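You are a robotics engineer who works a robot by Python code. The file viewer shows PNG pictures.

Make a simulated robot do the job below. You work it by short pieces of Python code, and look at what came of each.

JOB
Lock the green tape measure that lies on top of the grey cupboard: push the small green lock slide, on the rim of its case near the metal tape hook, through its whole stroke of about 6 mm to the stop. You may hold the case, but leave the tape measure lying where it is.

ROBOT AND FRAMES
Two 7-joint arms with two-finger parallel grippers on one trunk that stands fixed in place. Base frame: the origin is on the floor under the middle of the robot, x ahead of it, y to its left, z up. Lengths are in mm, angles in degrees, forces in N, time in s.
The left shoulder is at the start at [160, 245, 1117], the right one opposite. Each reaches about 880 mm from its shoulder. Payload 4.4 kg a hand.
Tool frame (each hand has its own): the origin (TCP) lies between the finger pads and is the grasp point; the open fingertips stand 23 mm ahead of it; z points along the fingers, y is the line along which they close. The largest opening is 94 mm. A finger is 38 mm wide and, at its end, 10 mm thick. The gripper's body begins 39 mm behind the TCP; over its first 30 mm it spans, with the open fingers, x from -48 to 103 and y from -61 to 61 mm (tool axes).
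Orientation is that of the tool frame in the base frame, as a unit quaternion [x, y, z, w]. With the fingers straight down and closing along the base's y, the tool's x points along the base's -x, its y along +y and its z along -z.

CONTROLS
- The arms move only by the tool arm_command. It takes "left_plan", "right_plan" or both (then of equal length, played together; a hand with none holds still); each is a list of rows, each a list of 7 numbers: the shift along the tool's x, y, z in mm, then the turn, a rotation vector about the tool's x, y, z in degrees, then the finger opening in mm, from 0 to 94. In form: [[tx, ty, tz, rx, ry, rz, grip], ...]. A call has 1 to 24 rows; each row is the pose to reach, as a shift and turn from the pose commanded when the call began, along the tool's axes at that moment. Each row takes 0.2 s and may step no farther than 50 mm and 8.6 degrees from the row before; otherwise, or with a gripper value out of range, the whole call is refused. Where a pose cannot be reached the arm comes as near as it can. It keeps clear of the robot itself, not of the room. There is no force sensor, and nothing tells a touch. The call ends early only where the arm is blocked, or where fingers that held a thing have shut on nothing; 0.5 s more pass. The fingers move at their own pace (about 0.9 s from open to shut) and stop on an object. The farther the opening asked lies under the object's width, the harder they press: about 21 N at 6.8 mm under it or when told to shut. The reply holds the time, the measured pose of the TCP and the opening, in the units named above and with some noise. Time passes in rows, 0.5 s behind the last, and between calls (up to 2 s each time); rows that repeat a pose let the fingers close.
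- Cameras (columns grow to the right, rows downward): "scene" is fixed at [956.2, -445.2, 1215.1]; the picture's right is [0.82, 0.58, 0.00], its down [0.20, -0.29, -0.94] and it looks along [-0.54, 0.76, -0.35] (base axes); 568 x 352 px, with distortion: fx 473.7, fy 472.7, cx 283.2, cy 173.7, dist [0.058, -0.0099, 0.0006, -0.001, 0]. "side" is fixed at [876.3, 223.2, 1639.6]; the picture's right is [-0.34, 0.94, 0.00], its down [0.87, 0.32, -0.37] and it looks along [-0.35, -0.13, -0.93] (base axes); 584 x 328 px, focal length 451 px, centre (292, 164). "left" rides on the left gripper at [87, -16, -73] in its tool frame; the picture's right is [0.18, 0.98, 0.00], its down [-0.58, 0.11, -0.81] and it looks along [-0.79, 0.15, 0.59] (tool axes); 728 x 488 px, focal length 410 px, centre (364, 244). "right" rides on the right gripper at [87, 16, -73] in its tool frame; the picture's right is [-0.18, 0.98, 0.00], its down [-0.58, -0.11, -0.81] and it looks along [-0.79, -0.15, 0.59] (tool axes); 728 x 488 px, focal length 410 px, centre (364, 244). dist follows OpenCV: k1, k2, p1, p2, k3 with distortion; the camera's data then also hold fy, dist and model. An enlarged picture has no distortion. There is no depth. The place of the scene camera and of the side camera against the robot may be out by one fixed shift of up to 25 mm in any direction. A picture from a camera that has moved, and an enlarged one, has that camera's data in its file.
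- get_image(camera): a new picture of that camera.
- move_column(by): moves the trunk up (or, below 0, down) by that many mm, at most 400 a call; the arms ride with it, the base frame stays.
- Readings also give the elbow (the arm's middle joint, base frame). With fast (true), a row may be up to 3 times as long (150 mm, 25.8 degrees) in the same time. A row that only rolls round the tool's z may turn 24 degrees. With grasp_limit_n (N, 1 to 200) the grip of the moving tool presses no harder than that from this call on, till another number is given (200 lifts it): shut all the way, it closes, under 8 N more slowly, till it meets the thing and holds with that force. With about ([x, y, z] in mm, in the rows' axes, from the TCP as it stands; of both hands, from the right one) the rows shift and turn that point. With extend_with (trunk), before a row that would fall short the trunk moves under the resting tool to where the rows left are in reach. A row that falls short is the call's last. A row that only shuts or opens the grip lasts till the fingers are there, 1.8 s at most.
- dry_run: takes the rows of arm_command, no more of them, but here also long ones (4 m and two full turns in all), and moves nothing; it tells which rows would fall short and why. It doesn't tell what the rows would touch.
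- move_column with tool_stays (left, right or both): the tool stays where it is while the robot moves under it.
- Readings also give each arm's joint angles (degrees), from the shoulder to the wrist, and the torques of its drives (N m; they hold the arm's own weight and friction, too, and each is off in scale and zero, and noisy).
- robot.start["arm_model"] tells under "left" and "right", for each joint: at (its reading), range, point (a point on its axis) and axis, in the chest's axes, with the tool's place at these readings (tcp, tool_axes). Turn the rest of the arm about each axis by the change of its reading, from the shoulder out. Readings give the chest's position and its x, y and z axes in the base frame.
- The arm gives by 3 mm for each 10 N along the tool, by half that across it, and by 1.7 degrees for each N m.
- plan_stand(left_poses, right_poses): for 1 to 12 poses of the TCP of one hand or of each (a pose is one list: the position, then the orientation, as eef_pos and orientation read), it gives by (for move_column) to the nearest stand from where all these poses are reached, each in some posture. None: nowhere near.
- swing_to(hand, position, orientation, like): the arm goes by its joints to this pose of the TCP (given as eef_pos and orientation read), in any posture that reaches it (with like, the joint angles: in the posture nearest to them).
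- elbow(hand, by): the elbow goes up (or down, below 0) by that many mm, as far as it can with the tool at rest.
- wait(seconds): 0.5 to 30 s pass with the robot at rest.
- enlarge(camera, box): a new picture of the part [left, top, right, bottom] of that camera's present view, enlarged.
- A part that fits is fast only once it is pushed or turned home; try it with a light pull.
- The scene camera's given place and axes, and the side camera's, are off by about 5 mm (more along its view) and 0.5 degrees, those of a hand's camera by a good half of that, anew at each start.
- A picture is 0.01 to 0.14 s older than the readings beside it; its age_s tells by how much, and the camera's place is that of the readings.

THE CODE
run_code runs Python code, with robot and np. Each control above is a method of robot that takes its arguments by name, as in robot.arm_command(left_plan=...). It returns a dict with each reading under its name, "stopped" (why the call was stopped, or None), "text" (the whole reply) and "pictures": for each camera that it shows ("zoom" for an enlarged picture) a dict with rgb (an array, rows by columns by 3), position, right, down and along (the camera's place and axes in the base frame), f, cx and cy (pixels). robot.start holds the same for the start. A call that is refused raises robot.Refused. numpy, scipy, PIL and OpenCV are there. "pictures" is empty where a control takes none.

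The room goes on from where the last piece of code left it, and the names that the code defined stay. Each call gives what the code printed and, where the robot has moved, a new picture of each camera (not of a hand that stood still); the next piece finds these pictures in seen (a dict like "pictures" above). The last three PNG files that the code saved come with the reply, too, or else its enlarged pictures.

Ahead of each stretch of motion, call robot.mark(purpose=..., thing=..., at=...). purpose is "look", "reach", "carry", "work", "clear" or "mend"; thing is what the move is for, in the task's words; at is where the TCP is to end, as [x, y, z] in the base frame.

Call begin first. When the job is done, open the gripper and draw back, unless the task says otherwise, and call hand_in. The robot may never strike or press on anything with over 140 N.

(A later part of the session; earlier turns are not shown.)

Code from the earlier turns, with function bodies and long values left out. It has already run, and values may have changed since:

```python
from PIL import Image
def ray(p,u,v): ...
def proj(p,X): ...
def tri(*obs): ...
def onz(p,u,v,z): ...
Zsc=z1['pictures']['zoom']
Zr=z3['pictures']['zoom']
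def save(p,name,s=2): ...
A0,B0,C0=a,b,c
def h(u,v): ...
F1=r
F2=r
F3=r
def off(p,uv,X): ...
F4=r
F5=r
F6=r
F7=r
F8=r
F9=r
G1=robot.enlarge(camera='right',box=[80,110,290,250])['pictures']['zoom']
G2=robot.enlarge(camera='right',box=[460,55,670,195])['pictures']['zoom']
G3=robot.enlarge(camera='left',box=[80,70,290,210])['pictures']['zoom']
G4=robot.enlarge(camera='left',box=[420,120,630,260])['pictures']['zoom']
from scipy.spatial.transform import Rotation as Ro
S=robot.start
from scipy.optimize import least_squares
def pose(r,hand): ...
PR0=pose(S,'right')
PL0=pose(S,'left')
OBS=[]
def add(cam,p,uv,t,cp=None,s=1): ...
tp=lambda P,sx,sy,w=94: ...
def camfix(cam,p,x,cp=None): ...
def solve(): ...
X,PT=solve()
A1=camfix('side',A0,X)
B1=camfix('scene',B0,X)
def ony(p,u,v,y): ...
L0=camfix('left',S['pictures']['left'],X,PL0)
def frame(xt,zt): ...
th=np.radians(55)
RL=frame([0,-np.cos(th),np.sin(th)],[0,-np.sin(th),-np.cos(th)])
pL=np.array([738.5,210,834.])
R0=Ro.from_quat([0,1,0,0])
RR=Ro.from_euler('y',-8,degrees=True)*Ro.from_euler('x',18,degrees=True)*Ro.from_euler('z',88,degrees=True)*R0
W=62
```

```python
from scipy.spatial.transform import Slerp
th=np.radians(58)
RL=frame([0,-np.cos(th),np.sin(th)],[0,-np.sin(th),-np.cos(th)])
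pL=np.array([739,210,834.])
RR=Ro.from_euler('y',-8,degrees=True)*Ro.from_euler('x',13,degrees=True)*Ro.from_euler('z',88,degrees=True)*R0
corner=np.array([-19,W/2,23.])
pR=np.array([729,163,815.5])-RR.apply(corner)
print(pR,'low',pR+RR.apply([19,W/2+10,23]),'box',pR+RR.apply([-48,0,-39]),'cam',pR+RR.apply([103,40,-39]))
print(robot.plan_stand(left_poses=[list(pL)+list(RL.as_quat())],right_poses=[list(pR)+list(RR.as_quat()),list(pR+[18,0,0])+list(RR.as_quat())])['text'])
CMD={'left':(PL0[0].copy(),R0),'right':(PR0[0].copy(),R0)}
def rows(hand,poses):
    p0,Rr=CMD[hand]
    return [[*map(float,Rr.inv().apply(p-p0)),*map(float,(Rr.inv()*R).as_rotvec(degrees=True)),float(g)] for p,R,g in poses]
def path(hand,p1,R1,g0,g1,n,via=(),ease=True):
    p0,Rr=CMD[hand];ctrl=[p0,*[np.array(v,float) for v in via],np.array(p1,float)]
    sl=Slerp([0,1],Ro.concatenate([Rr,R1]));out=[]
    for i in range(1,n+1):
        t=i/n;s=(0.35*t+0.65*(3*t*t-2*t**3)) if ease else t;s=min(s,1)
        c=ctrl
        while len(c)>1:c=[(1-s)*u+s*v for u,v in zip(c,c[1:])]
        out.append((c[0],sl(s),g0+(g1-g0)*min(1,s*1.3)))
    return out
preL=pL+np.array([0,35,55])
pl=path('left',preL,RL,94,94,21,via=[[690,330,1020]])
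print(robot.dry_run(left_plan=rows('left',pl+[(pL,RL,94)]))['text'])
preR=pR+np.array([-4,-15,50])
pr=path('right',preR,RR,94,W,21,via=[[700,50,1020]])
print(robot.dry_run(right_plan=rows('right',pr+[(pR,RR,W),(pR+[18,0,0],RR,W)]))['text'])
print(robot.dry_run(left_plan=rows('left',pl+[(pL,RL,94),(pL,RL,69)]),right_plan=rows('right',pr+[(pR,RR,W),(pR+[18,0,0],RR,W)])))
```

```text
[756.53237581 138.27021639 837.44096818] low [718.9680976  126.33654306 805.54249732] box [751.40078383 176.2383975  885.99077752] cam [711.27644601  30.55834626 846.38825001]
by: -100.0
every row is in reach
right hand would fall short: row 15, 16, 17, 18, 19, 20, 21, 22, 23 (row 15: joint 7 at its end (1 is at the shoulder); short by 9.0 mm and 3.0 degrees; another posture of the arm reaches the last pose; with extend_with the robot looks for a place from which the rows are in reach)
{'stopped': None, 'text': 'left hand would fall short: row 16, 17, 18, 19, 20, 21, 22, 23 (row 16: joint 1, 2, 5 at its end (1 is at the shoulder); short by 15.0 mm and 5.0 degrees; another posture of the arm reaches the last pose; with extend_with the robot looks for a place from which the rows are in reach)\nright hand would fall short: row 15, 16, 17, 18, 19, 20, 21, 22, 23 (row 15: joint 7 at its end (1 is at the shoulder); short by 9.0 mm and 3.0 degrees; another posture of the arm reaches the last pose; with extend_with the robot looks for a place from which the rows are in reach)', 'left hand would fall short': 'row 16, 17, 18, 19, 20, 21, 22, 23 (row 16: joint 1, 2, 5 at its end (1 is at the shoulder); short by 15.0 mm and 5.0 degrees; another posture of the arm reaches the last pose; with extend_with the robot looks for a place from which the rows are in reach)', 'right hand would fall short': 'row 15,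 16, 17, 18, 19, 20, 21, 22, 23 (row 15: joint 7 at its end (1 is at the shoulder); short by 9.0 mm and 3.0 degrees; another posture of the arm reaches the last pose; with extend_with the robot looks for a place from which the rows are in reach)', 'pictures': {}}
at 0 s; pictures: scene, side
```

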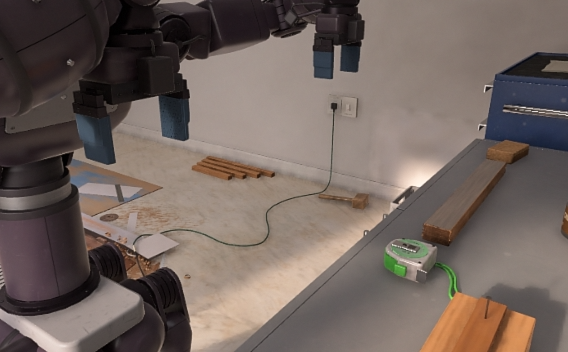

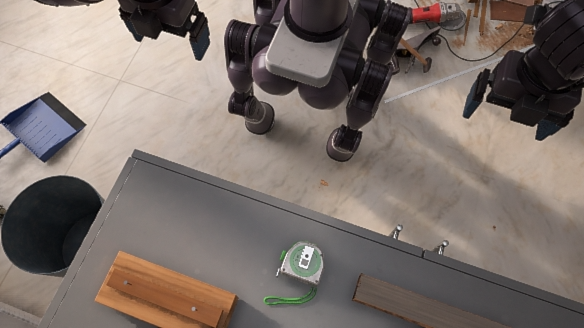

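```python
AM=S['arm_model']
def fk(hand,q,st=S):
    m=AM[hand];R=Ro.identity();t=np.zeros(3);pts=[]
    for i in range(7):
        p=np.array(m['point'][i]);Q=Ro.from_rotvec(np.radians(q[i]-m['at'][i])*np.array(m['axis'][i]))
        pts.append(R.apply(p)+t);t=t+R.apply(p-Q.apply(p));R=R*Q
    C=Ro.from_matrix(np.array(st['chest axes']).T);c=np.array(st['chest position'])
    return c+C.apply(R.apply(m['tcp'])+t),C*R*Ro.from_matrix(np.array(m['tool_axes']).T),c+C.apply(pts)
def track(hand,poses,st=S):
    q=np.array(st[hand+'_joint angles'],float)
    for p,R,g in poses:
        for it in range(6):
            a,b,_=fk(hand,q,st);e=np.r_[p-a,(R*b.inv()).as_rotvec()*200];J=[]
            for i in range(7):
                d=q.copy();d[i]+=.01;a2,b2,_=fk(hand,d,st);J.append(np.r_[a2-a,(b2*b.inv()).as_rotvec()*200]/.01)
            q+=np.linalg.pinv(np.array(J).T)@e
    return q.round(1),fk(hand,q,st)[2][[3,5]].round(0)
print(track('left',pl+[(pL,RL,94)]))
RR=Ro.from_euler('x',18,degrees=True)*R0
corner=np.array([-19,10,23.])
pR=np.array([728,163.5,811])-RR.apply(corner);print(pR)
preR=pR+np.array([-6,-15,45])
pr=path('right',preR,RR,94,0,21,via=[[660,60,1000]])
print(track('right',pr+[(pR,RR,0)]))
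print(robot.plan_stand(left_poses=[list(pL)+list(RL.as_quat())],right_poses=[list(pR)+list(RR.as_quat()),list(pR+[18,0,0])+list(RR.as_quat())])['text'])
print(robot.dry_run(right_plan=rows('right',pr+[(pR,RR,0),(pR+[18,0,0],RR,0)]))['text'])
print(robot.dry_run(left_plan=rows('left',pl+[(pL,RL,94),(pL,RL,69)]),right_plan=rows('right',pr+[(pR,RR,0),(pR+[18,0,0],RR,0)]))['text'])
seqL=pl[2::3]+[(pL,RL,94)]+[(pL,RL,69)]*9
seqR=[(*CMD['right'],94)]*8+pr[2::3]+[(pR,RR,0),(pR+[18,0,0],RR,0)]
print(robot.dry_run(left_plan=rows('left',seqL),right_plan=rows('right',seqR))['text'])
```

```text
(array([-68. , 162.6,  47.1,  64.2, 206.9, -57.2,  53.5]), array([[ 485.,  396., 1151.],
       [ 739.,  347.,  920.]]))
[709.         146.88204397 829.78412993]
(array([  90.3,   15.8,  -57.7,   65.8, -110.4,   77.1, -117.7]), array([[ 527., -199.,  980.],
       [ 709.,   97.,  984.]]))
by: -100.0
every row is in reach
left hand would fall short: row 16, 17, 18, 19, 20, 21, 22, 23 (row 16: joint 1, 2, 5 at its end (1 is at the shoulder); short by 15.0 mm and 5.0 degrees; another posture of the arm reaches the last pose; with extend_with the robot looks for a place from which the rows are in reach)
every row is in reach
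at 0 s; pictures: scene, side
```

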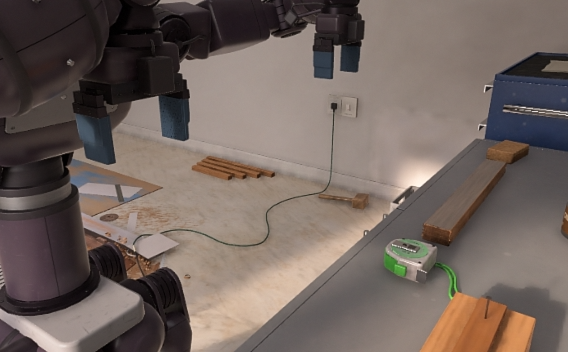

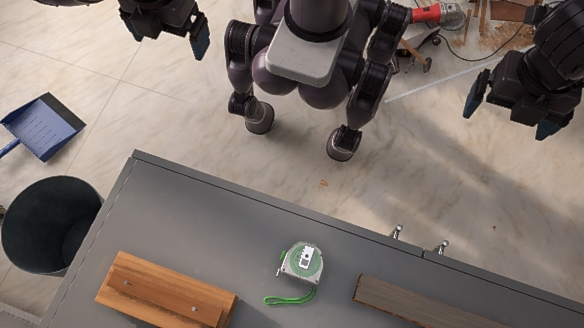

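```python
def ik(hand,p,R,q0,ez,st=S):
    def f(q):
        a,b,pts=fk(hand,q,st);return np.r_[p-a,(R*b.inv()).as_rotvec()*200,(pts[3,2]-ez)*.3]
    rg=np.array(AM[hand]['range']);so=least_squares(f,q0,bounds=(rg[:,0],rg[:,1]));return so.x,so.cost
q0=np.array(S['left_joint angles'])
for ez in (900,950,1000,1050,1100):
    for p in (preL,pL):
        q,c=ik('left',p,RL,[60,60,-20,70,130,-80,50],ez);print(ez,q.round(0),round(c,2),fk('left',q)[2][3].round(0))
q,c=ik('left',preL,RL,[60,60,-20,70,130,-80,50],1000)
for s in np.linspace(0,1,11):
    a,b,pts=fk('left',q0+s*(q-q0));print(a.round(0),b.apply([0,0,1]).round(2),pts[3].round(0))
```

```text
900 [ 57.  43.  -8.  79. 100. -87. 111.] 0.0 [406. 443. 900.]
900 [ 57.  44. -19.  76. 104. -77. 107.] 0.0 [406. 443. 900.]
950 [ 60.  54. -24.  79. 114. -76. 108.] 0.0 [408. 484. 950.]
950 [ 62.  54. -37.  76. 118. -66. 102.] 0.0 [418. 475. 950.]
1000 [ 66.  62. -41.  79. 127. -67. 102.] 0.0 [ 416.  506. 1000.]
1000 [ 70.  60. -54.  77. 133. -58.  96.] 0.0 [ 433.  490. 1000.]
1050 [ 76.  68. -59.  80. 141. -60.  95.] 0.0 [ 427.  514. 1050.]
1050 [ 81.  64. -74.  77. 150. -52.  86.] 0.0 [ 451.  491. 1050.]
1100 [ 88.  71. -80.  80. 157. -55.  85.] 0.0 [ 442.  510. 1100.]
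1100 [ 91.  65. -91.  78. 164. -49.  78.] 6.37 [ 467.  483. 1089.]
[ 486.  410. 1070.] [-0. -0. -1.] [ 219.  614. 1145.]
[ 507.  410. 1053.] [-0.01 -0.15 -0.99] [ 226.  614. 1122.]
[ 530.  407. 1034.] [-0.02 -0.3  -0.95] [ 238.  612. 1099.]
[ 555.  400. 1016.] [-0.02 -0.43 -0.9 ] [ 252.  608. 1077.]
[581. 389. 996.] [-0.03 -0.54 -0.84] [ 270.  600. 1057.]
[608. 374. 977.] [-0.02 -0.63 -0.77] [ 291.  591. 1040.]
[636. 354. 958.] [-0.02 -0.71 -0.71] [ 313.  579. 1025.]
[663. 331. 939.] [-0.02 -0.77 -0.64] [ 338.  564. 1013.]
[689. 304. 921.] [-0.02 -0.81 -0.59] [ 364.  547. 1005.]
[715. 275. 904.] [-0.01 -0.83 -0.55] [ 390.  528. 1001.]
[739. 245. 889.] [ 0.   -0.85 -0.53] [ 416.  506. 1000.]
at 0 s; pictures: none, as the robot has not moved
```

```python
robot.mark(purpose='reach',thing='case of the green tape measure',at=[float(v) for v in pL])
r=robot.swing_to(hand='left',position=[float(v) for v in preL],orientation=[float(v) for v in RL.as_quat()],like=[float(v) for v in q])
print(r['text']);CMD['left']=(preL.copy(),RL);R1=r
```

```text
t: 3.2
left_eef_pos: [739.0, 243.8, 888.3]
left_orientation: [-0.618, 0.619, -0.343, -0.342]
left_gripper_width: 94.2
left_joint angles: [67.0, 62.5, -42.2, 78.9, 128.2, -66.1, 101.5]
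left_joint torques: [16.24, 11.07, 7.3, 3.56, 0.82, 0.6, 0.2]
left_elbow: [418.4, 505.9, 1005.7]
right_eef_pos: [519.0, -106.4, 1056.4]
right_orientation: [0.0, 1.0, 0.0, 0.0]
right_gripper_width: 94.0
right_joint angles: [92.1, 54.6, -42.4, 128.6, -83.0, 111.2, -86.8]
right_joint torques: [22.33, 6.46, 7.59, -1.32, 0.17, 0.07, -0.06]
right_elbow: [504.8, -432.9, 1089.5]
trunk travel left (down, up): [-135.0, 254.0]
chest position: [137.3, -0.3, 1126.2]
chest axes: [[0.911, 0.0, -0.4124], [0.0001, 1.0, 0.0001], [0.4124, -0.0001, 0.911]]
at 3 s; pictures: scene, left, side
```

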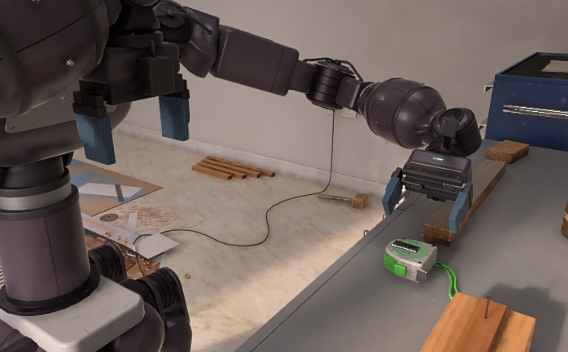

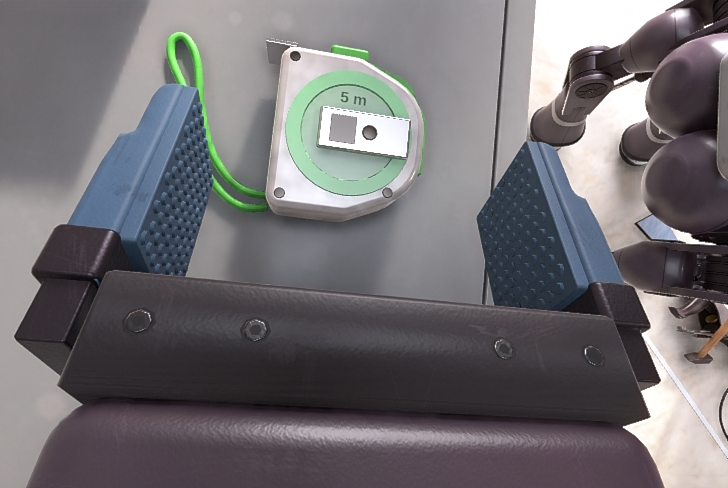

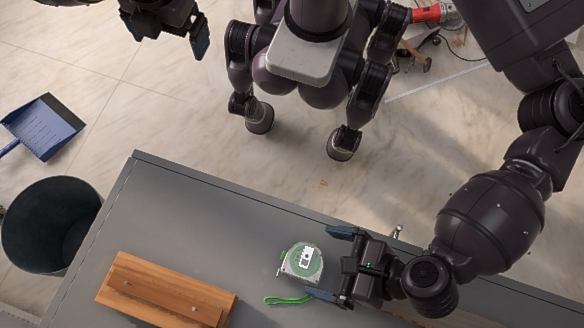

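```python
PL1=pose(R1,'left')
H1=robot.enlarge(camera='left',box=[220,30,470,230])['pictures']['zoom'];save(H1,'a.png')
H2=robot.enlarge(camera='scene',box=[360,165,500,290])['pictures']['zoom'];save(H2,'b.png')
H3=robot.enlarge(camera='side',box=[265,218,400,315])['pictures']['zoom'];save(H3,'c.png')
for n in('s1','s2','s3','s4'):print(n,(proj(camfix('left',H1,X,PL1),PT[n])*2+.5).round(0))
for sx in(1,-1):
  for sy in(1,-1):
    P=PL1[0]+PL1[1].apply([sx*(19+X[27]),sy*(47+X[28]),23+X[29]])
    print(sx,sy,P.round(0),(proj(camfix('scene',H2,X),P)*2+.5).round(0),(proj(camfix('side',H3,X),P)*2+.5).round(0))
print(PL1[1].inv().apply(H1['position']-PL1[0]),PL0[1].inv().apply(G3['position']-PL0[0]))
```

```text
s1 [479. 106.]
s2 [401. 776.]
s3 [932. 776.]
s4 [845. 479.]
1 1 [691. 214. 892.] [326. 212.] [523.  76.]
1 -1 [787. 214. 892.] [667. 298.] [394. 451.]
-1 1 [691. 234. 860.] [346. 289.] [589. 132.]
-1 -1 [787. 234. 860.] [676. 377.] [467. 496.]
[ 84.67726834 -18.30403462 -74.61355469] [ 86.8        -18.24316366 -71.56365684]
at 3 s; pictures: a.png, b.png, c.png
```

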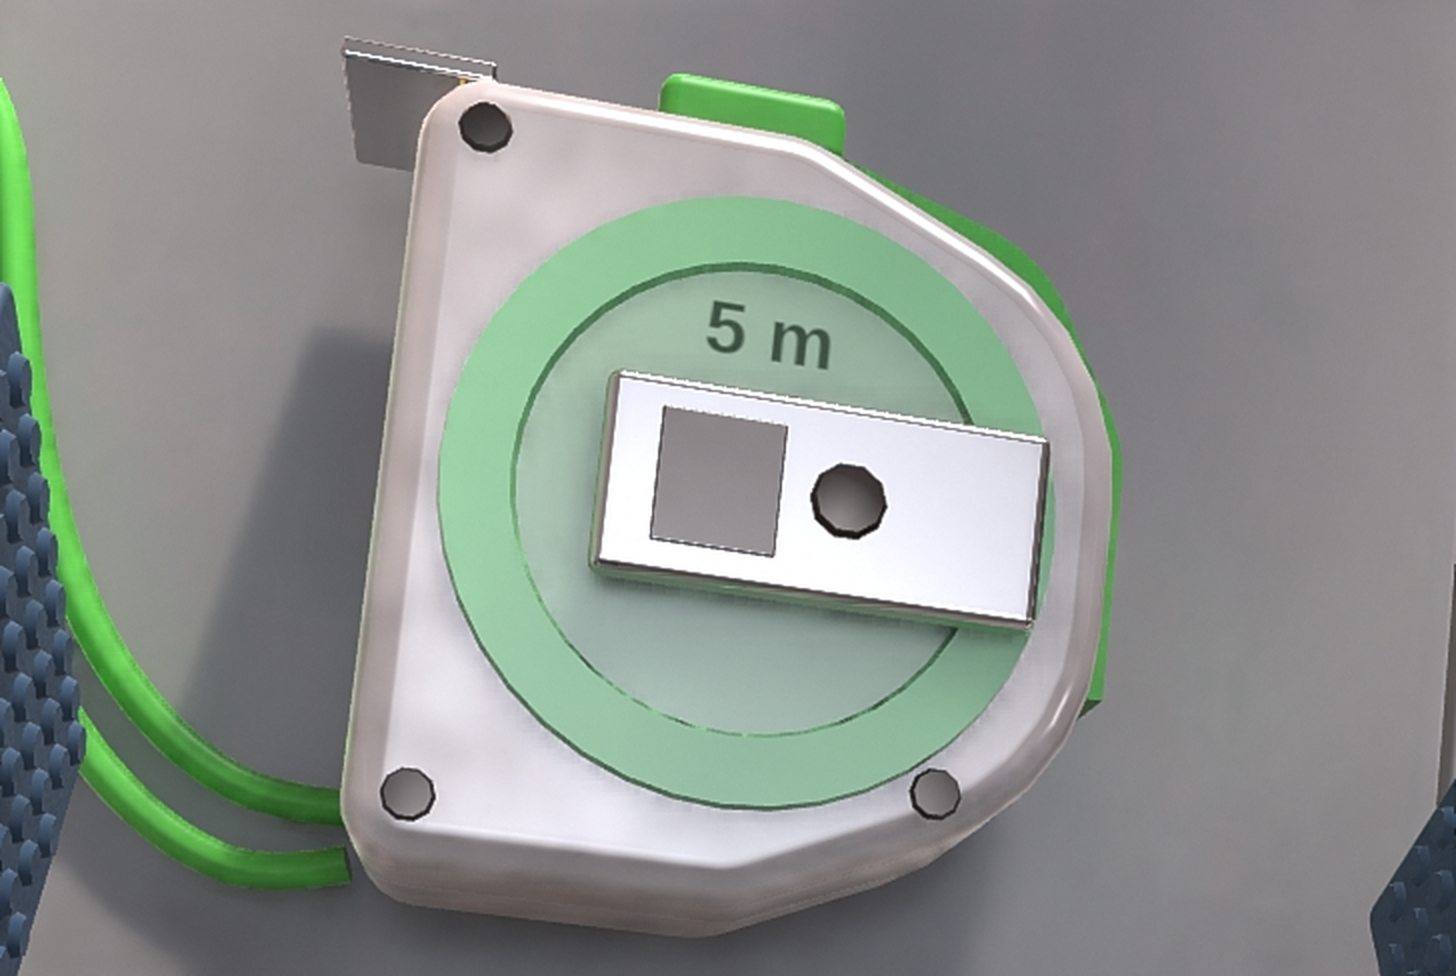

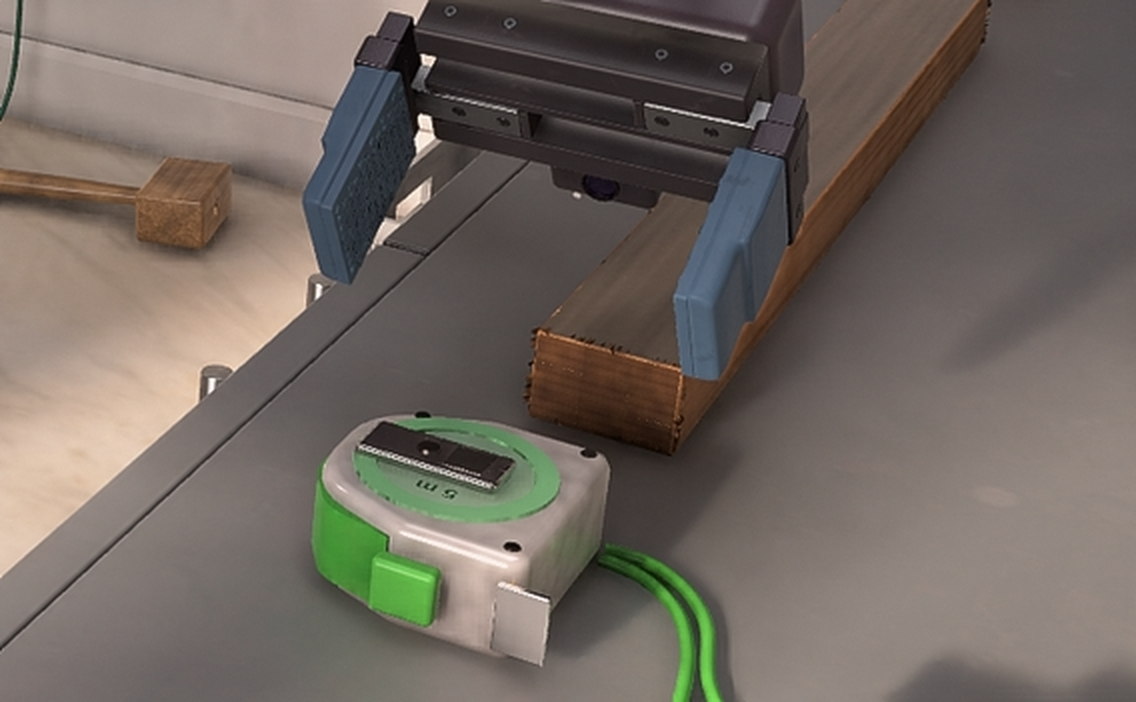

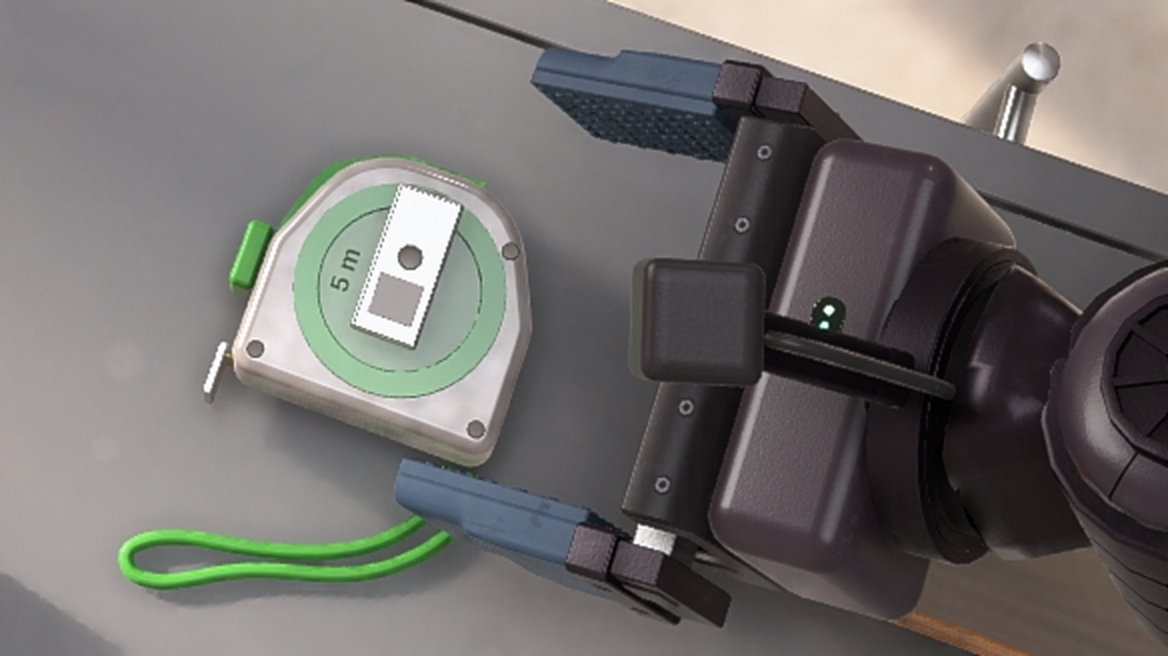

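```python
print(seen['left']['position'],H1['position'])
for i in range(3):
    g=robot.get_image(camera='left');print(g['text'],list(g.keys()),g['pictures']['left']['position'])
for p,P in((G3,PL0),(H1,PL1)):
    print([P[1].inv().apply(np.array(p[k])).round(4) for k in('right','down','along')])
print(fk('left',R1['left_joint angles'],R1)[0],fk('left',S['left_joint angles'],S)[0],fk('right',S['right_joint angles'],S)[0])
print(robot.get_image(camera='right')['pictures']['right']['position'])
add('left',H1,h(486,127),'s1',PL1);add('left',H1,h(408,793),'s2',PL1);add('left',H1,h(935,793),'s3',PL1);add('left',H1,h(849,499),'s4',PL1)
X,PT=solve()
```

```text
[757.1 262.1 999.7] [757.1 262.1 999.7]
taken ['stopped', 'text', 'taken', 'pictures'] [757.1 262.1 999.7]
taken ['stopped', 'text', 'taken', 'pictures'] [757.1 262.1 999.7]
taken ['stopped', 'text', 'taken', 'pictures'] [757.1 262.1 999.7]
[array([ 0.1837,  0.983 , -0.0032]), array([-0.5823,  0.1063, -0.806 ]), array([-0.792 ,  0.15  ,  0.5919])]
[array([ 0.1852,  0.9827, -0.0008]), array([-0.5818,  0.109 , -0.8059]), array([-0.7919,  0.1497,  0.5919])]
[740.05158621 244.14925785 888.02390543] [ 485.72793733  409.96072163 1069.52181472] [ 518.81818424 -106.89958786 1055.01149125]
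[ 431.3  -90.2 1129.7]
cost 18.065855219225455 n 130 max 2.96725053626958
[[ -0.57   5.13 -13.01]
 [ -2.4    1.18  -3.1 ]
 [ -0.17   0.03  -0.1 ]
 [  2.36  -0.81   2.17]
 [ -0.06   0.06   0.06]
 [ -7.42  -0.51   5.25]
 [ -0.11   0.34  -0.13]
 [  3.45   2.02  -3.65]
 [  0.01  -0.09  -0.17]
 [ -0.18   0.89   0.97]]
nail1 [880.8 -58.9 880.8] [0.6 0.5 0.9]
nail2 [880.2  61.6 880.3] [0.4 0.6 0.8]
p1 [771.4 300.5 827.5] [0.5 0.6 0.9]
p2 [727.4 301.3 827.3] [0.6 0.6 1.1]
p3 [726.8 301.5 798.4] [0.7 0.7 0.8]
rub [735.3 165.9 824.8] [0.3 0.5 0.5]
s1 [766.7 171.2 830.1] [0.2 0.4 0.5]
s2 [766.6 231.5 830.2] [0.2 0.4 0.6]
s3 [720.5 225.4 830.4] [0.2 0.4 0.6]
s4 [731.5 201.4 834.7] [0.2 0.4 0.6]
w1 [ 925.9 -108.9  841.6] [0.8 0.6 1.1]
w2 [ 836.3 -108.9  842.1] [0.7 0.6 1.1]
w3 [835.3 110.4 841.9] [0.4 0.6 0.8]
w4 [865.1 101.4 851.7] [0.4 0.6 0.8]
at 3 s; pictures: none, as the robot has not moved
```

```python
sc=camfix('scene',H2,X);si=camfix('side',H3,X)
print(tri((sc,*h(325,209)),(si,*h(531,83))),tri((sc,*h(674,293)),(si,*h(403,459))))
pL=np.array([738,208.5,833.])
def go(hand,poses,**kw):
    r=robot.arm_command(**{hand+'_plan':rows(hand,poses)},**kw)
    CMD[hand]=(np.array(poses[-1][0],float),poses[-1][1]);print(r['stopped']);print(r['text']);return r
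robot.mark(purpose='reach',thing='case of the green tape measure',at=[float(v) for v in pL])
R2=go('left',path('left',pL,RL,94,86,7,via=[[738,216,858]])+[(pL,RL,0)])
I1=robot.enlarge(camera='scene',box=[365,205,470,290])['pictures']['zoom'];save(I1,'a.png')
I2=robot.enlarge(camera='side',box=[265,228,365,300])['pictures']['zoom'];save(I2,'b.png')
```

```text
(array([690.4, 216.7, 890. ]), [0.9, 0.9]) (array([787.3, 217.2, 890.9]), [0.1, 0.1])
None
t: 6.2
left_eef_pos: [738.0, 209.1, 832.0]
left_orientation: [-0.617, 0.62, -0.343, -0.342]
left_gripper_width: 67.1
left_joint angles: [65.4, 56.6, -44.1, 76.6, 124.7, -62.4, 99.6]
left_joint torques: [17.09, 9.81, 7.16, 3.85, 0.9, 0.33, 0.32]
left_elbow: [422.8, 483.6, 972.7]
right_eef_pos: [518.8, -106.3, 1056.6]
right_orientation: [0.0, 1.0, 0.0, 0.0]
right_gripper_width: 94.0
right_joint angles: [92.1, 54.6, -42.4, 128.6, -83.0, 111.2, -86.8]
right_joint torques: [22.56, 7.33, 7.58, -0.86, 0.04, 0.04, -0.15]
right_elbow: [504.8, -432.9, 1089.5]
left joints allow a turn about the tool's z of: [280.0, -90.0]
trunk travel left (down, up): [-135.0, 254.0]
chest position: [137.2, -0.2, 1126.3]
chest axes: [[0.9111, 0.0, -0.4123], [0.0, 1.0, 0.0], [0.4123, 0.0, 0.9111]]
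at 6 s; pictures: scene, left, side, a.png, b.png
```

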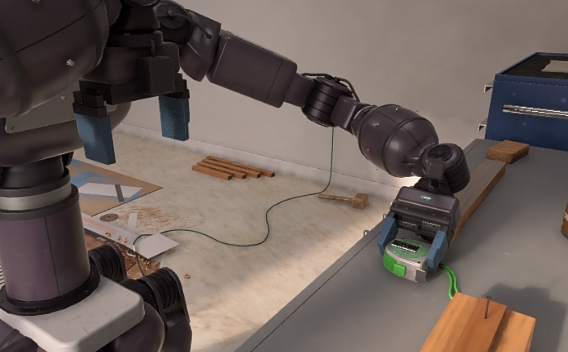

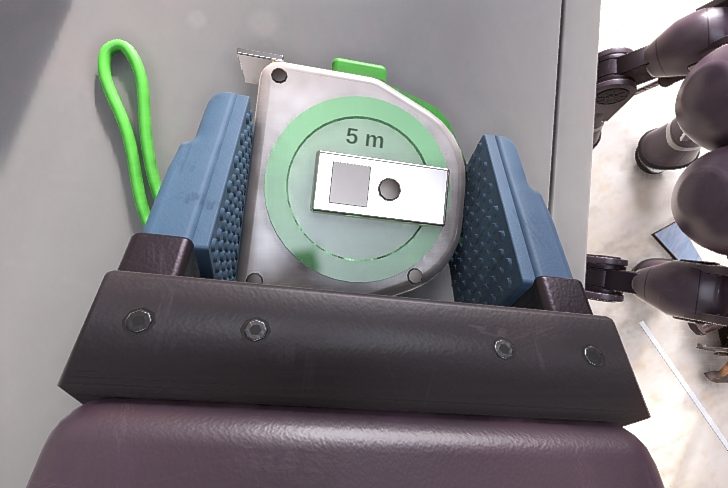

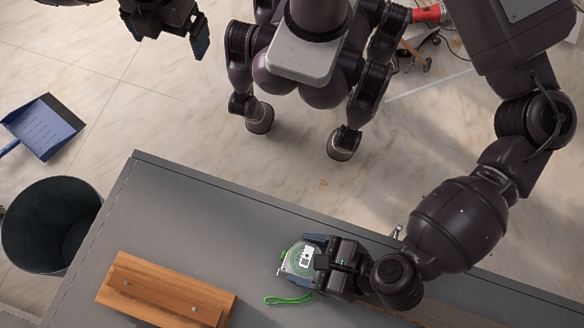

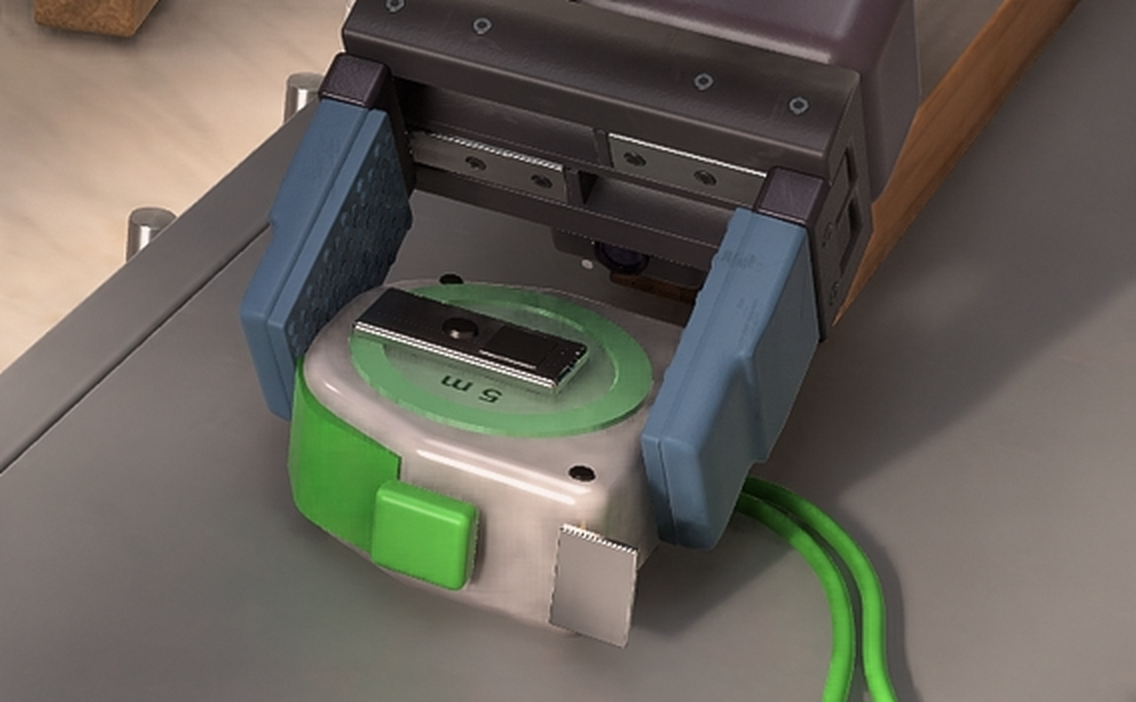

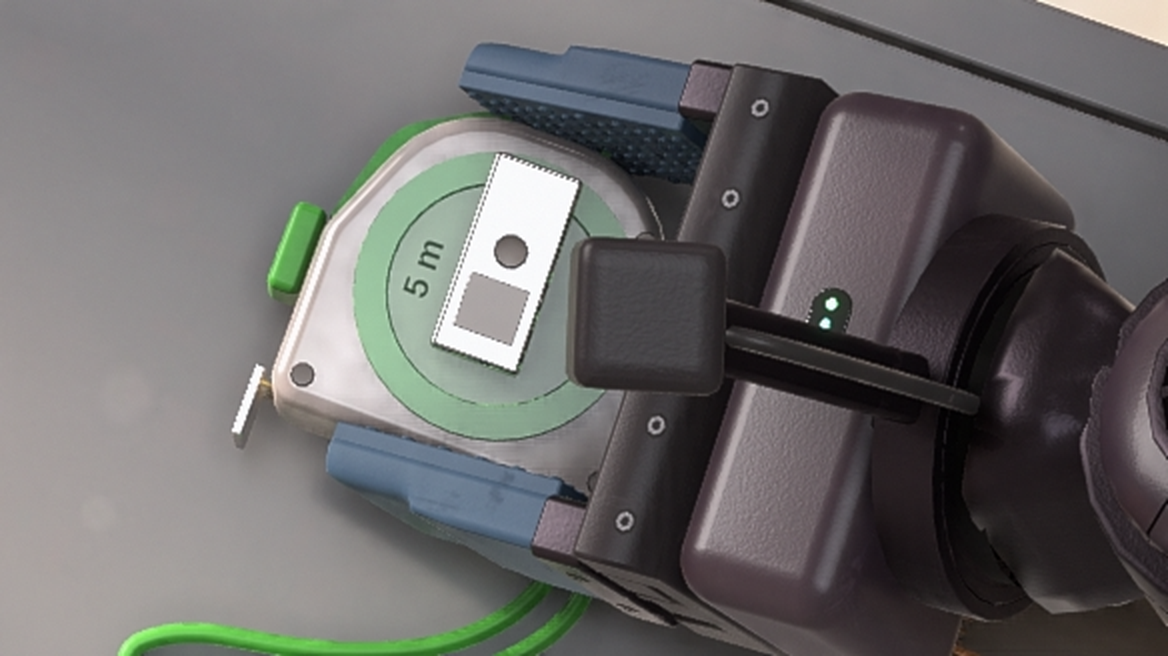

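```python
PL2=pose(R2,'left')
LBOX=[230,10,470,170]
J0=robot.enlarge(camera='left',box=LBOX)['pictures']['zoom']
RR=Ro.from_euler('x',16,degrees=True)*R0
corner=np.array([-19,10,23.])
pR=np.array([732,163.5,810])-RR.apply(corner)
preR=np.array([720,157,815])-RR.apply(corner);print(pR,preR)
pr=path('right',preR,RR,0,0,15,via=[[670,90,960]])
d=robot.dry_run(right_plan=rows('right',pr+[(pR,RR,0),(pR+[14,0,0],RR,0)]))['text'];print(d)
assert d.startswith('every')
robot.mark(purpose='reach',thing='green lock slide',at=[float(v) for v in preR])
R3=go('right',pr)
def look():
    global K1,K2,K3
    K1=robot.enlarge(camera='scene',box=[355,225,450,290])['pictures']['zoom'];save(K1,'a.png')
    K2=robot.enlarge(camera='side',box=[240,228,337,283])['pictures']['zoom'];save(K2,'b.png')
    K3=robot.enlarge(camera='left',box=LBOX)['pictures']['zoom'];save(K3,'c.png')
look()
```

```text
[713.         147.54772386 829.35264545] [701.         141.04772386 834.35264545]
every row is in reach
None
t: 9.7
left_eef_pos: [738.0, 209.1, 832.0]
left_orientation: [-0.617, 0.62, -0.343, -0.342]
left_gripper_width: 67.1
left_joint angles: [65.5, 56.7, -44.1, 76.7, 124.7, -62.4, 99.7]
left_joint torques: [16.67, 9.81, 7.24, 3.74, 1.09, 0.23, 0.23]
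left_elbow: [422.8, 483.6, 972.7]
right_eef_pos: [700.8, 139.2, 834.1]
right_orientation: [-0.002, 0.99, 0.14, -0.001]
right_gripper_width: 0.0
right_joint angles: [94.7, 19.5, -66.5, 69.0, -103.7, 73.8, -113.9]
right_joint torques: [29.46, 4.04, 8.23, 2.7, 0.11, -0.4, -0.06]
right_elbow: [538.7, -210.7, 1010.3]
right joints allow a turn about the tool's z of: [310.0, -60.0]
trunk travel left (down, up): [-135.0, 254.0]
chest position: [137.5, -0.4, 1125.8]
chest axes: [[0.9104, 0.0001, -0.4137], [-0.0001, 1.0, 0.0002], [0.4137, -0.0001, 0.9104]]
at 10 s; pictures: scene, right, side, a.png, b.png, c.png
```

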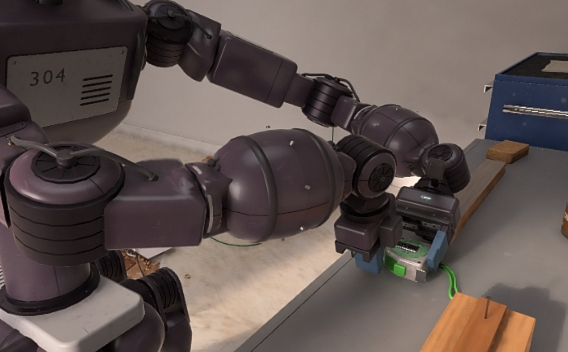

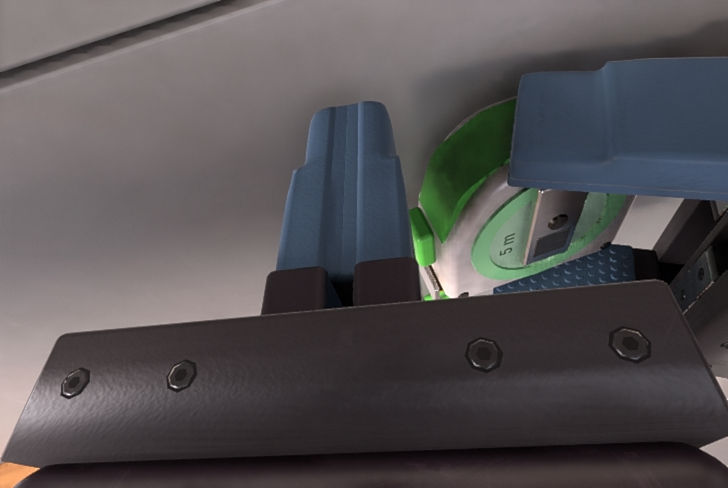

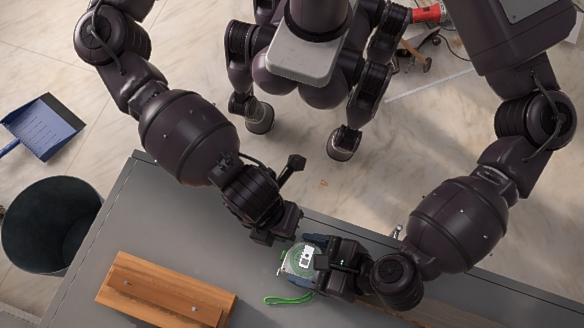

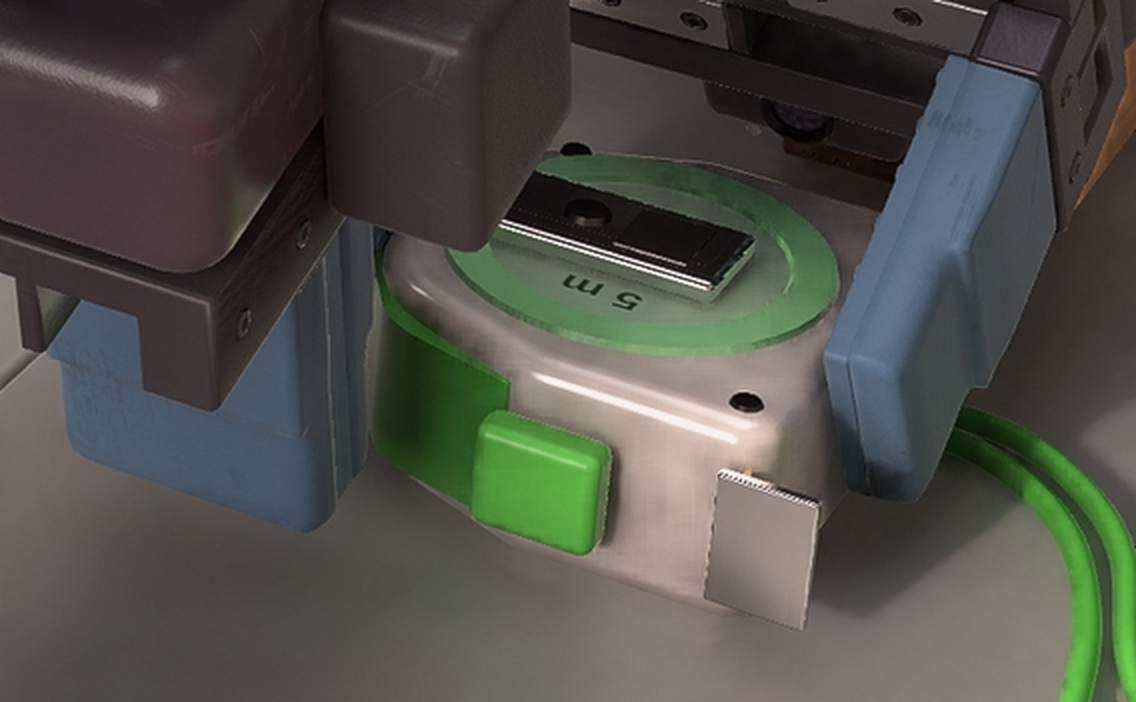

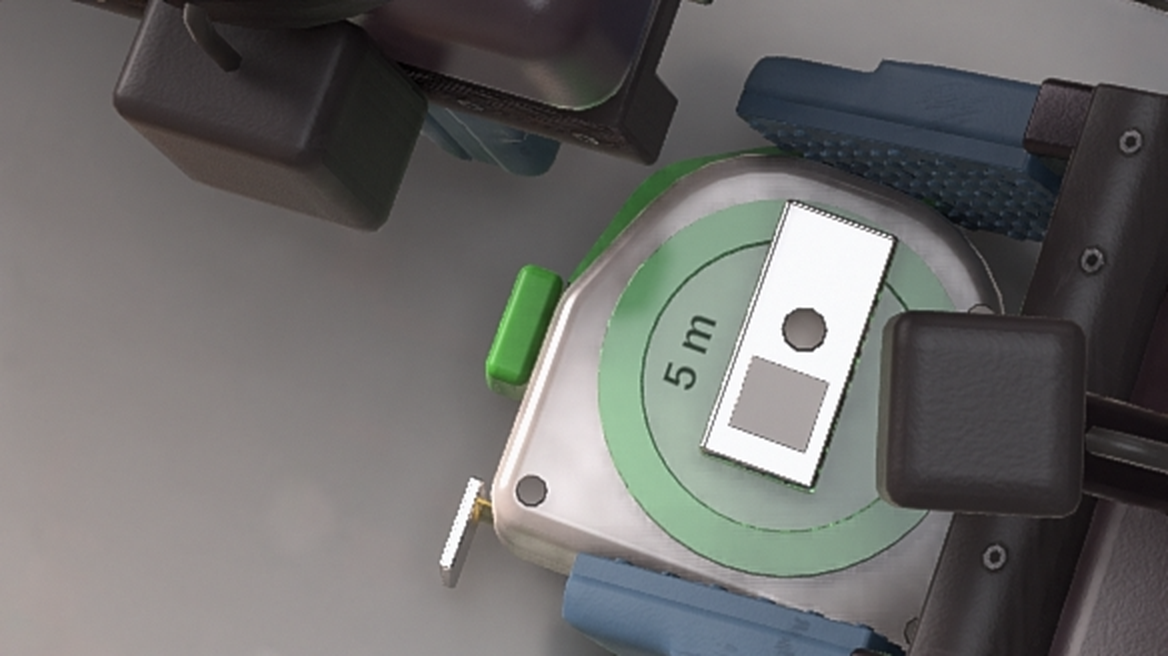

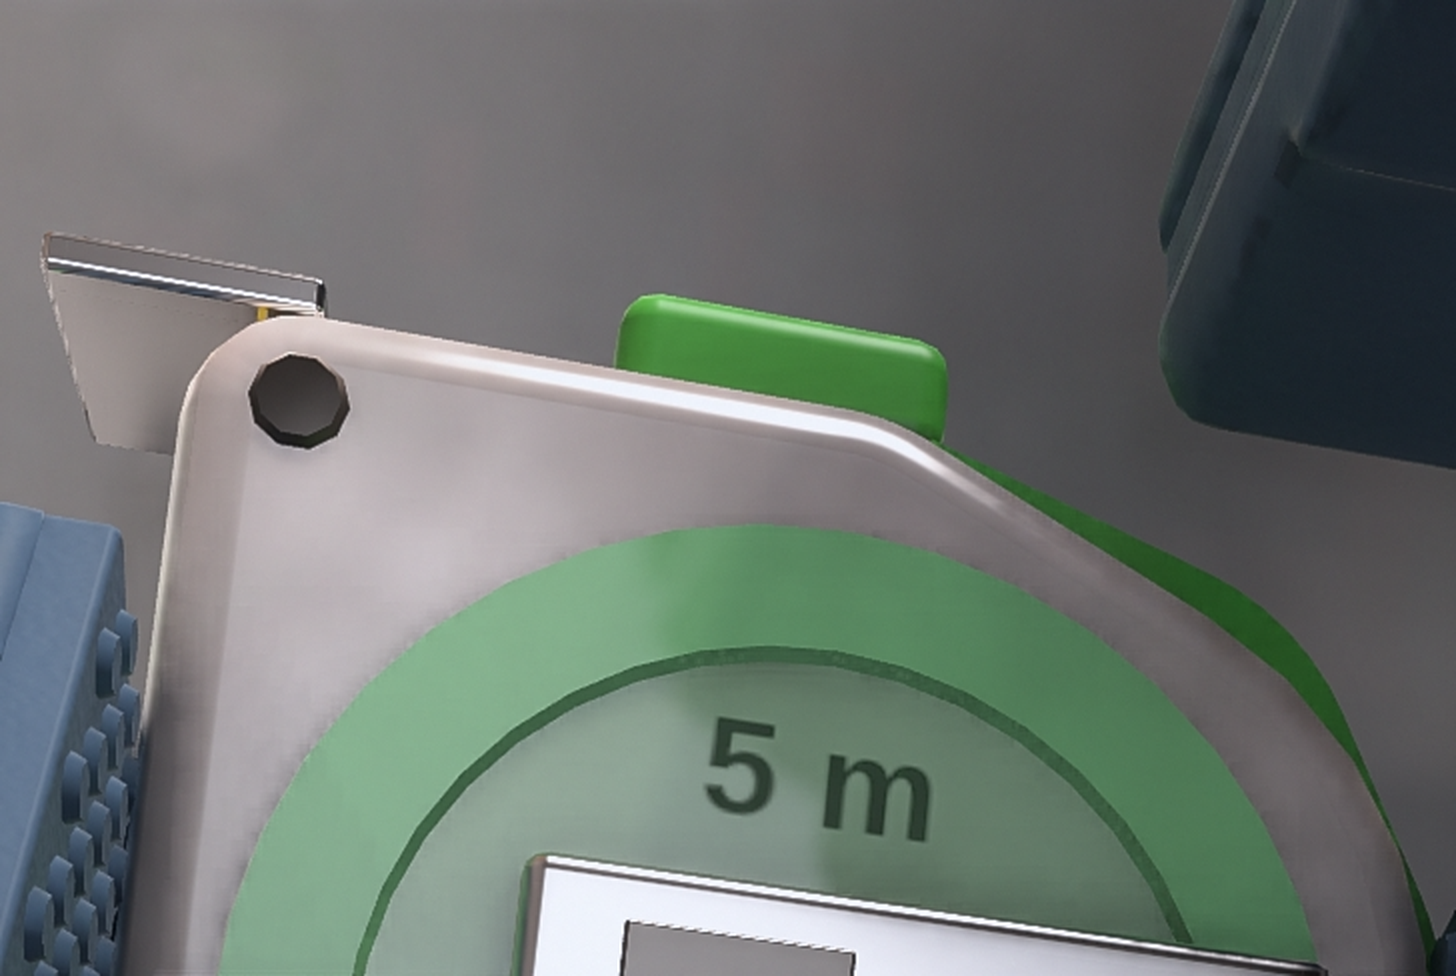

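```python
K1a,K2a,K3a=K1,K2,K3
sc=camfix('scene',K1,X);si=camfix('side',K2,X);le=camfix('left',K3,X,PL2)
s1=tri((sc,*h(746,400)),(si,*h(531,490)));print('screw',s1,onz(le,*h(299,401),s1[0][2]))
print('seam',tri((sc,*h(340,497)),(si,*h(470,160))),'nominal',preR+RR.apply([-19,0,23]))
for z in(811,814,817):
    print(z,'side outer',onz(si,*h(558,152),z),'side front',onz(si,*h(515,174),z),'left outer',onz(le,*h(1230,432),z),onz(le,*h(1450,468),z),'left front',onz(le,*h(1160,350),z))
print('slide',[onz(si,*h(*q),820) for q in[(520,275),(490,355),(545,268),(505,386),(562,285)]],'case',onz(si,*h(568,290),825),onz(si,*h(500,465),825),'rubber',onz(si,*h(567,283),824),onz(si,*h(650,180),824))
print('slide left',[onz(le,*h(*q),820) for q in[(680,295),(910,337),(948,390),(617,345)]])
print('slide face',[ony(sc,*h(*q),159) for q in [(480,425),(598,458),(590,555),(472,517)]])
K4=robot.enlarge(camera='right',box=[290,90,530,300])['pictures']['zoom'];save(K4,'a.png')
```

```text
screw (array([765.9, 171.4, 830.2]), [0.1, 0.1]) [765.9 170.  830.2]
seam (array([719.9, 144. , 812.4]), [0.0, 0.0]) nominal [720.         147.38738304 812.24362644]
811 side outer [713.9 156.1 811. ] side front [719.4 151.1 811. ] left outer [713.9 153.3 811. ] [700.  153.2 811. ] left front [718.6 149.1 811. ]
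814 side outer [714.5 156.4 814. ] side front [720.  151.4 814. ] left outer [714.7 154.9 814. ] [701.1 154.8 814. ] left front [719.4 150.7 814. ]
817 side outer [715.1 156.7 817. ] side front [720.5 151.7 817. ] left outer [715.6 156.5 817. ] [702.3 156.4 817. ] left front [720.1 152.4 817. ]
slide [array([735.2, 158. , 820. ]), array([748., 158., 820.]), array([732.9, 161.2, 820. ]), array([751.5, 161.7, 820. ]), array([734.5, 164.5, 820. ])] case [735.7 166.  825. ] [763.4 165.4 825. ] rubber [734.6 165.4 824. ] [715.8 171.8 824. ]
slide left [array([747.7, 155.8, 820. ]), array([735. , 155.9, 820. ]), array([732.6, 158.5, 820. ]), array([750.8, 159.2, 820. ])]
slide face [array([733.4, 159. , 821.1]), array([750.4, 159. , 821.8]), array([750.7, 159. , 806.5]), array([733.4, 159. , 806.3])]
at 10 s; pictures: a.png
```

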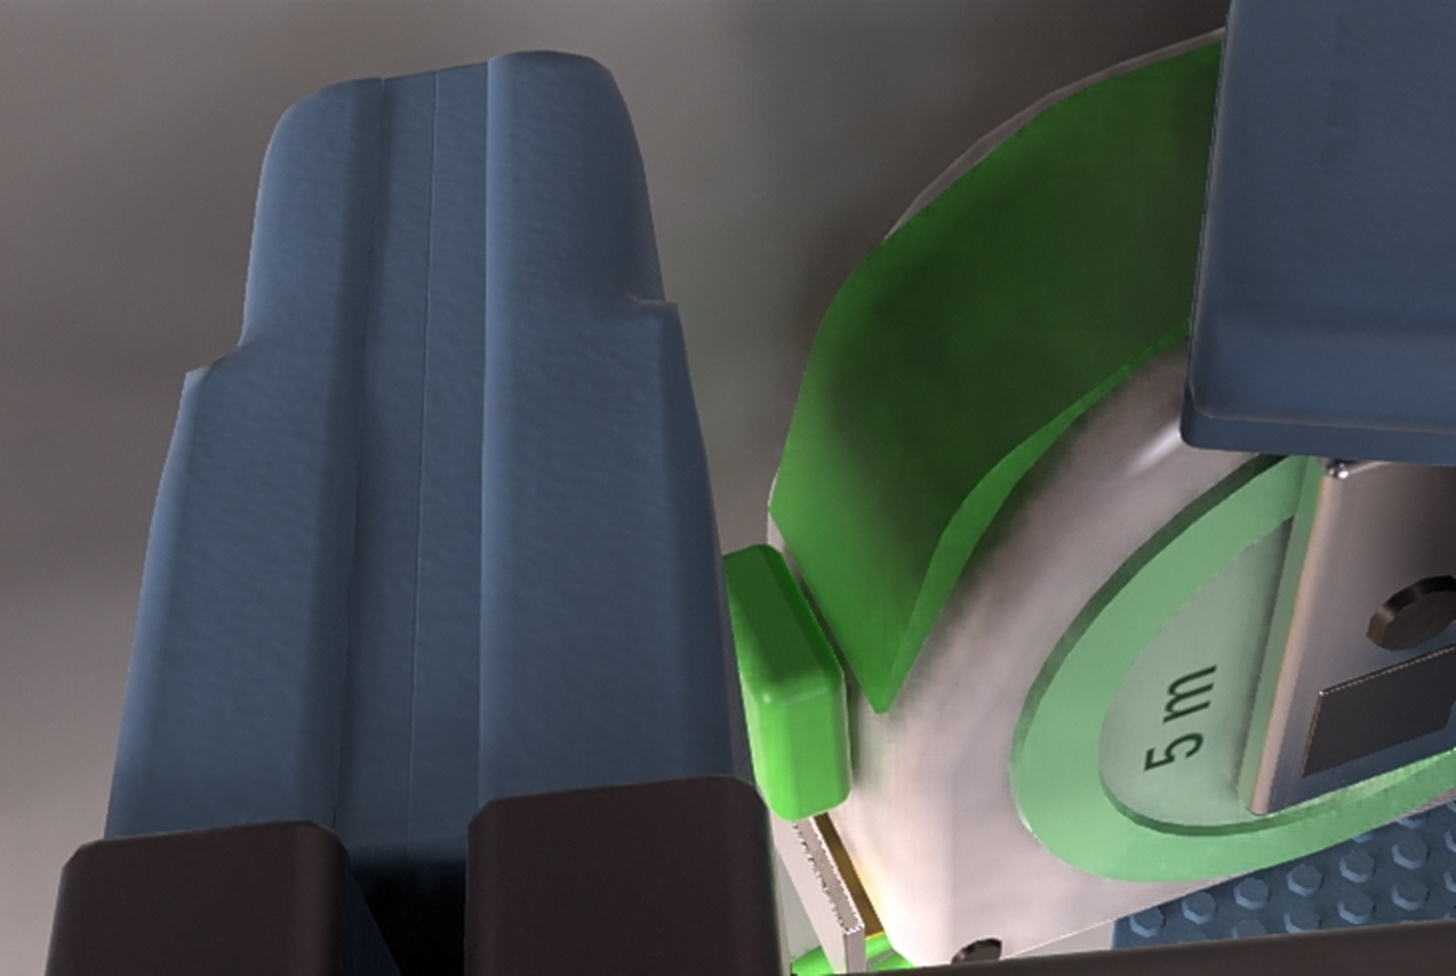

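```python
pR=preR+np.array([11,7.3,-4.5])
robot.mark(purpose='reach',thing='green lock slide',at=[float(v) for v in pR])
R4=go('right',path('right',pR,RR,0,0,4,via=[preR+[4,7,-4]]))
look()
```

```text
None
t: 10.8
left_eef_pos: [738.0, 209.0, 832.0]
left_orientation: [-0.617, 0.62, -0.343, -0.342]
left_gripper_width: 67.1
left_joint angles: [65.5, 56.7, -44.1, 76.7, 124.6, -62.4, 99.7]
left_joint torques: [16.53, 10.31, 7.08, 3.95, 0.88, 0.4, 0.23]
left_elbow: [422.8, 483.6, 972.7]
right_eef_pos: [711.4, 148.1, 828.3]
right_orientation: [-0.002, 0.99, 0.14, -0.001]
right_gripper_width: 0.0
right_joint angles: [95.3, 17.3, -66.5, 64.2, -103.2, 73.1, -116.4]
right_joint torques: [30.64, 3.79, 7.86, 2.59, 0.28, -0.41, -0.15]
right_elbow: [541.9, -194.1, 1009.2]
right joints allow a turn about the tool's z of: [310.0, -50.0]
trunk travel left (down, up): [-135.0, 254.0]
chest position: [137.6, -0.2, 1125.8]
chest axes: [[0.9104, 0.0, -0.4137], [0.0, 1.0, 0.0], [0.4137, 0.0, 0.9104]]
at 11 s; pictures: scene, right, side, a.png, b.png, c.png
```

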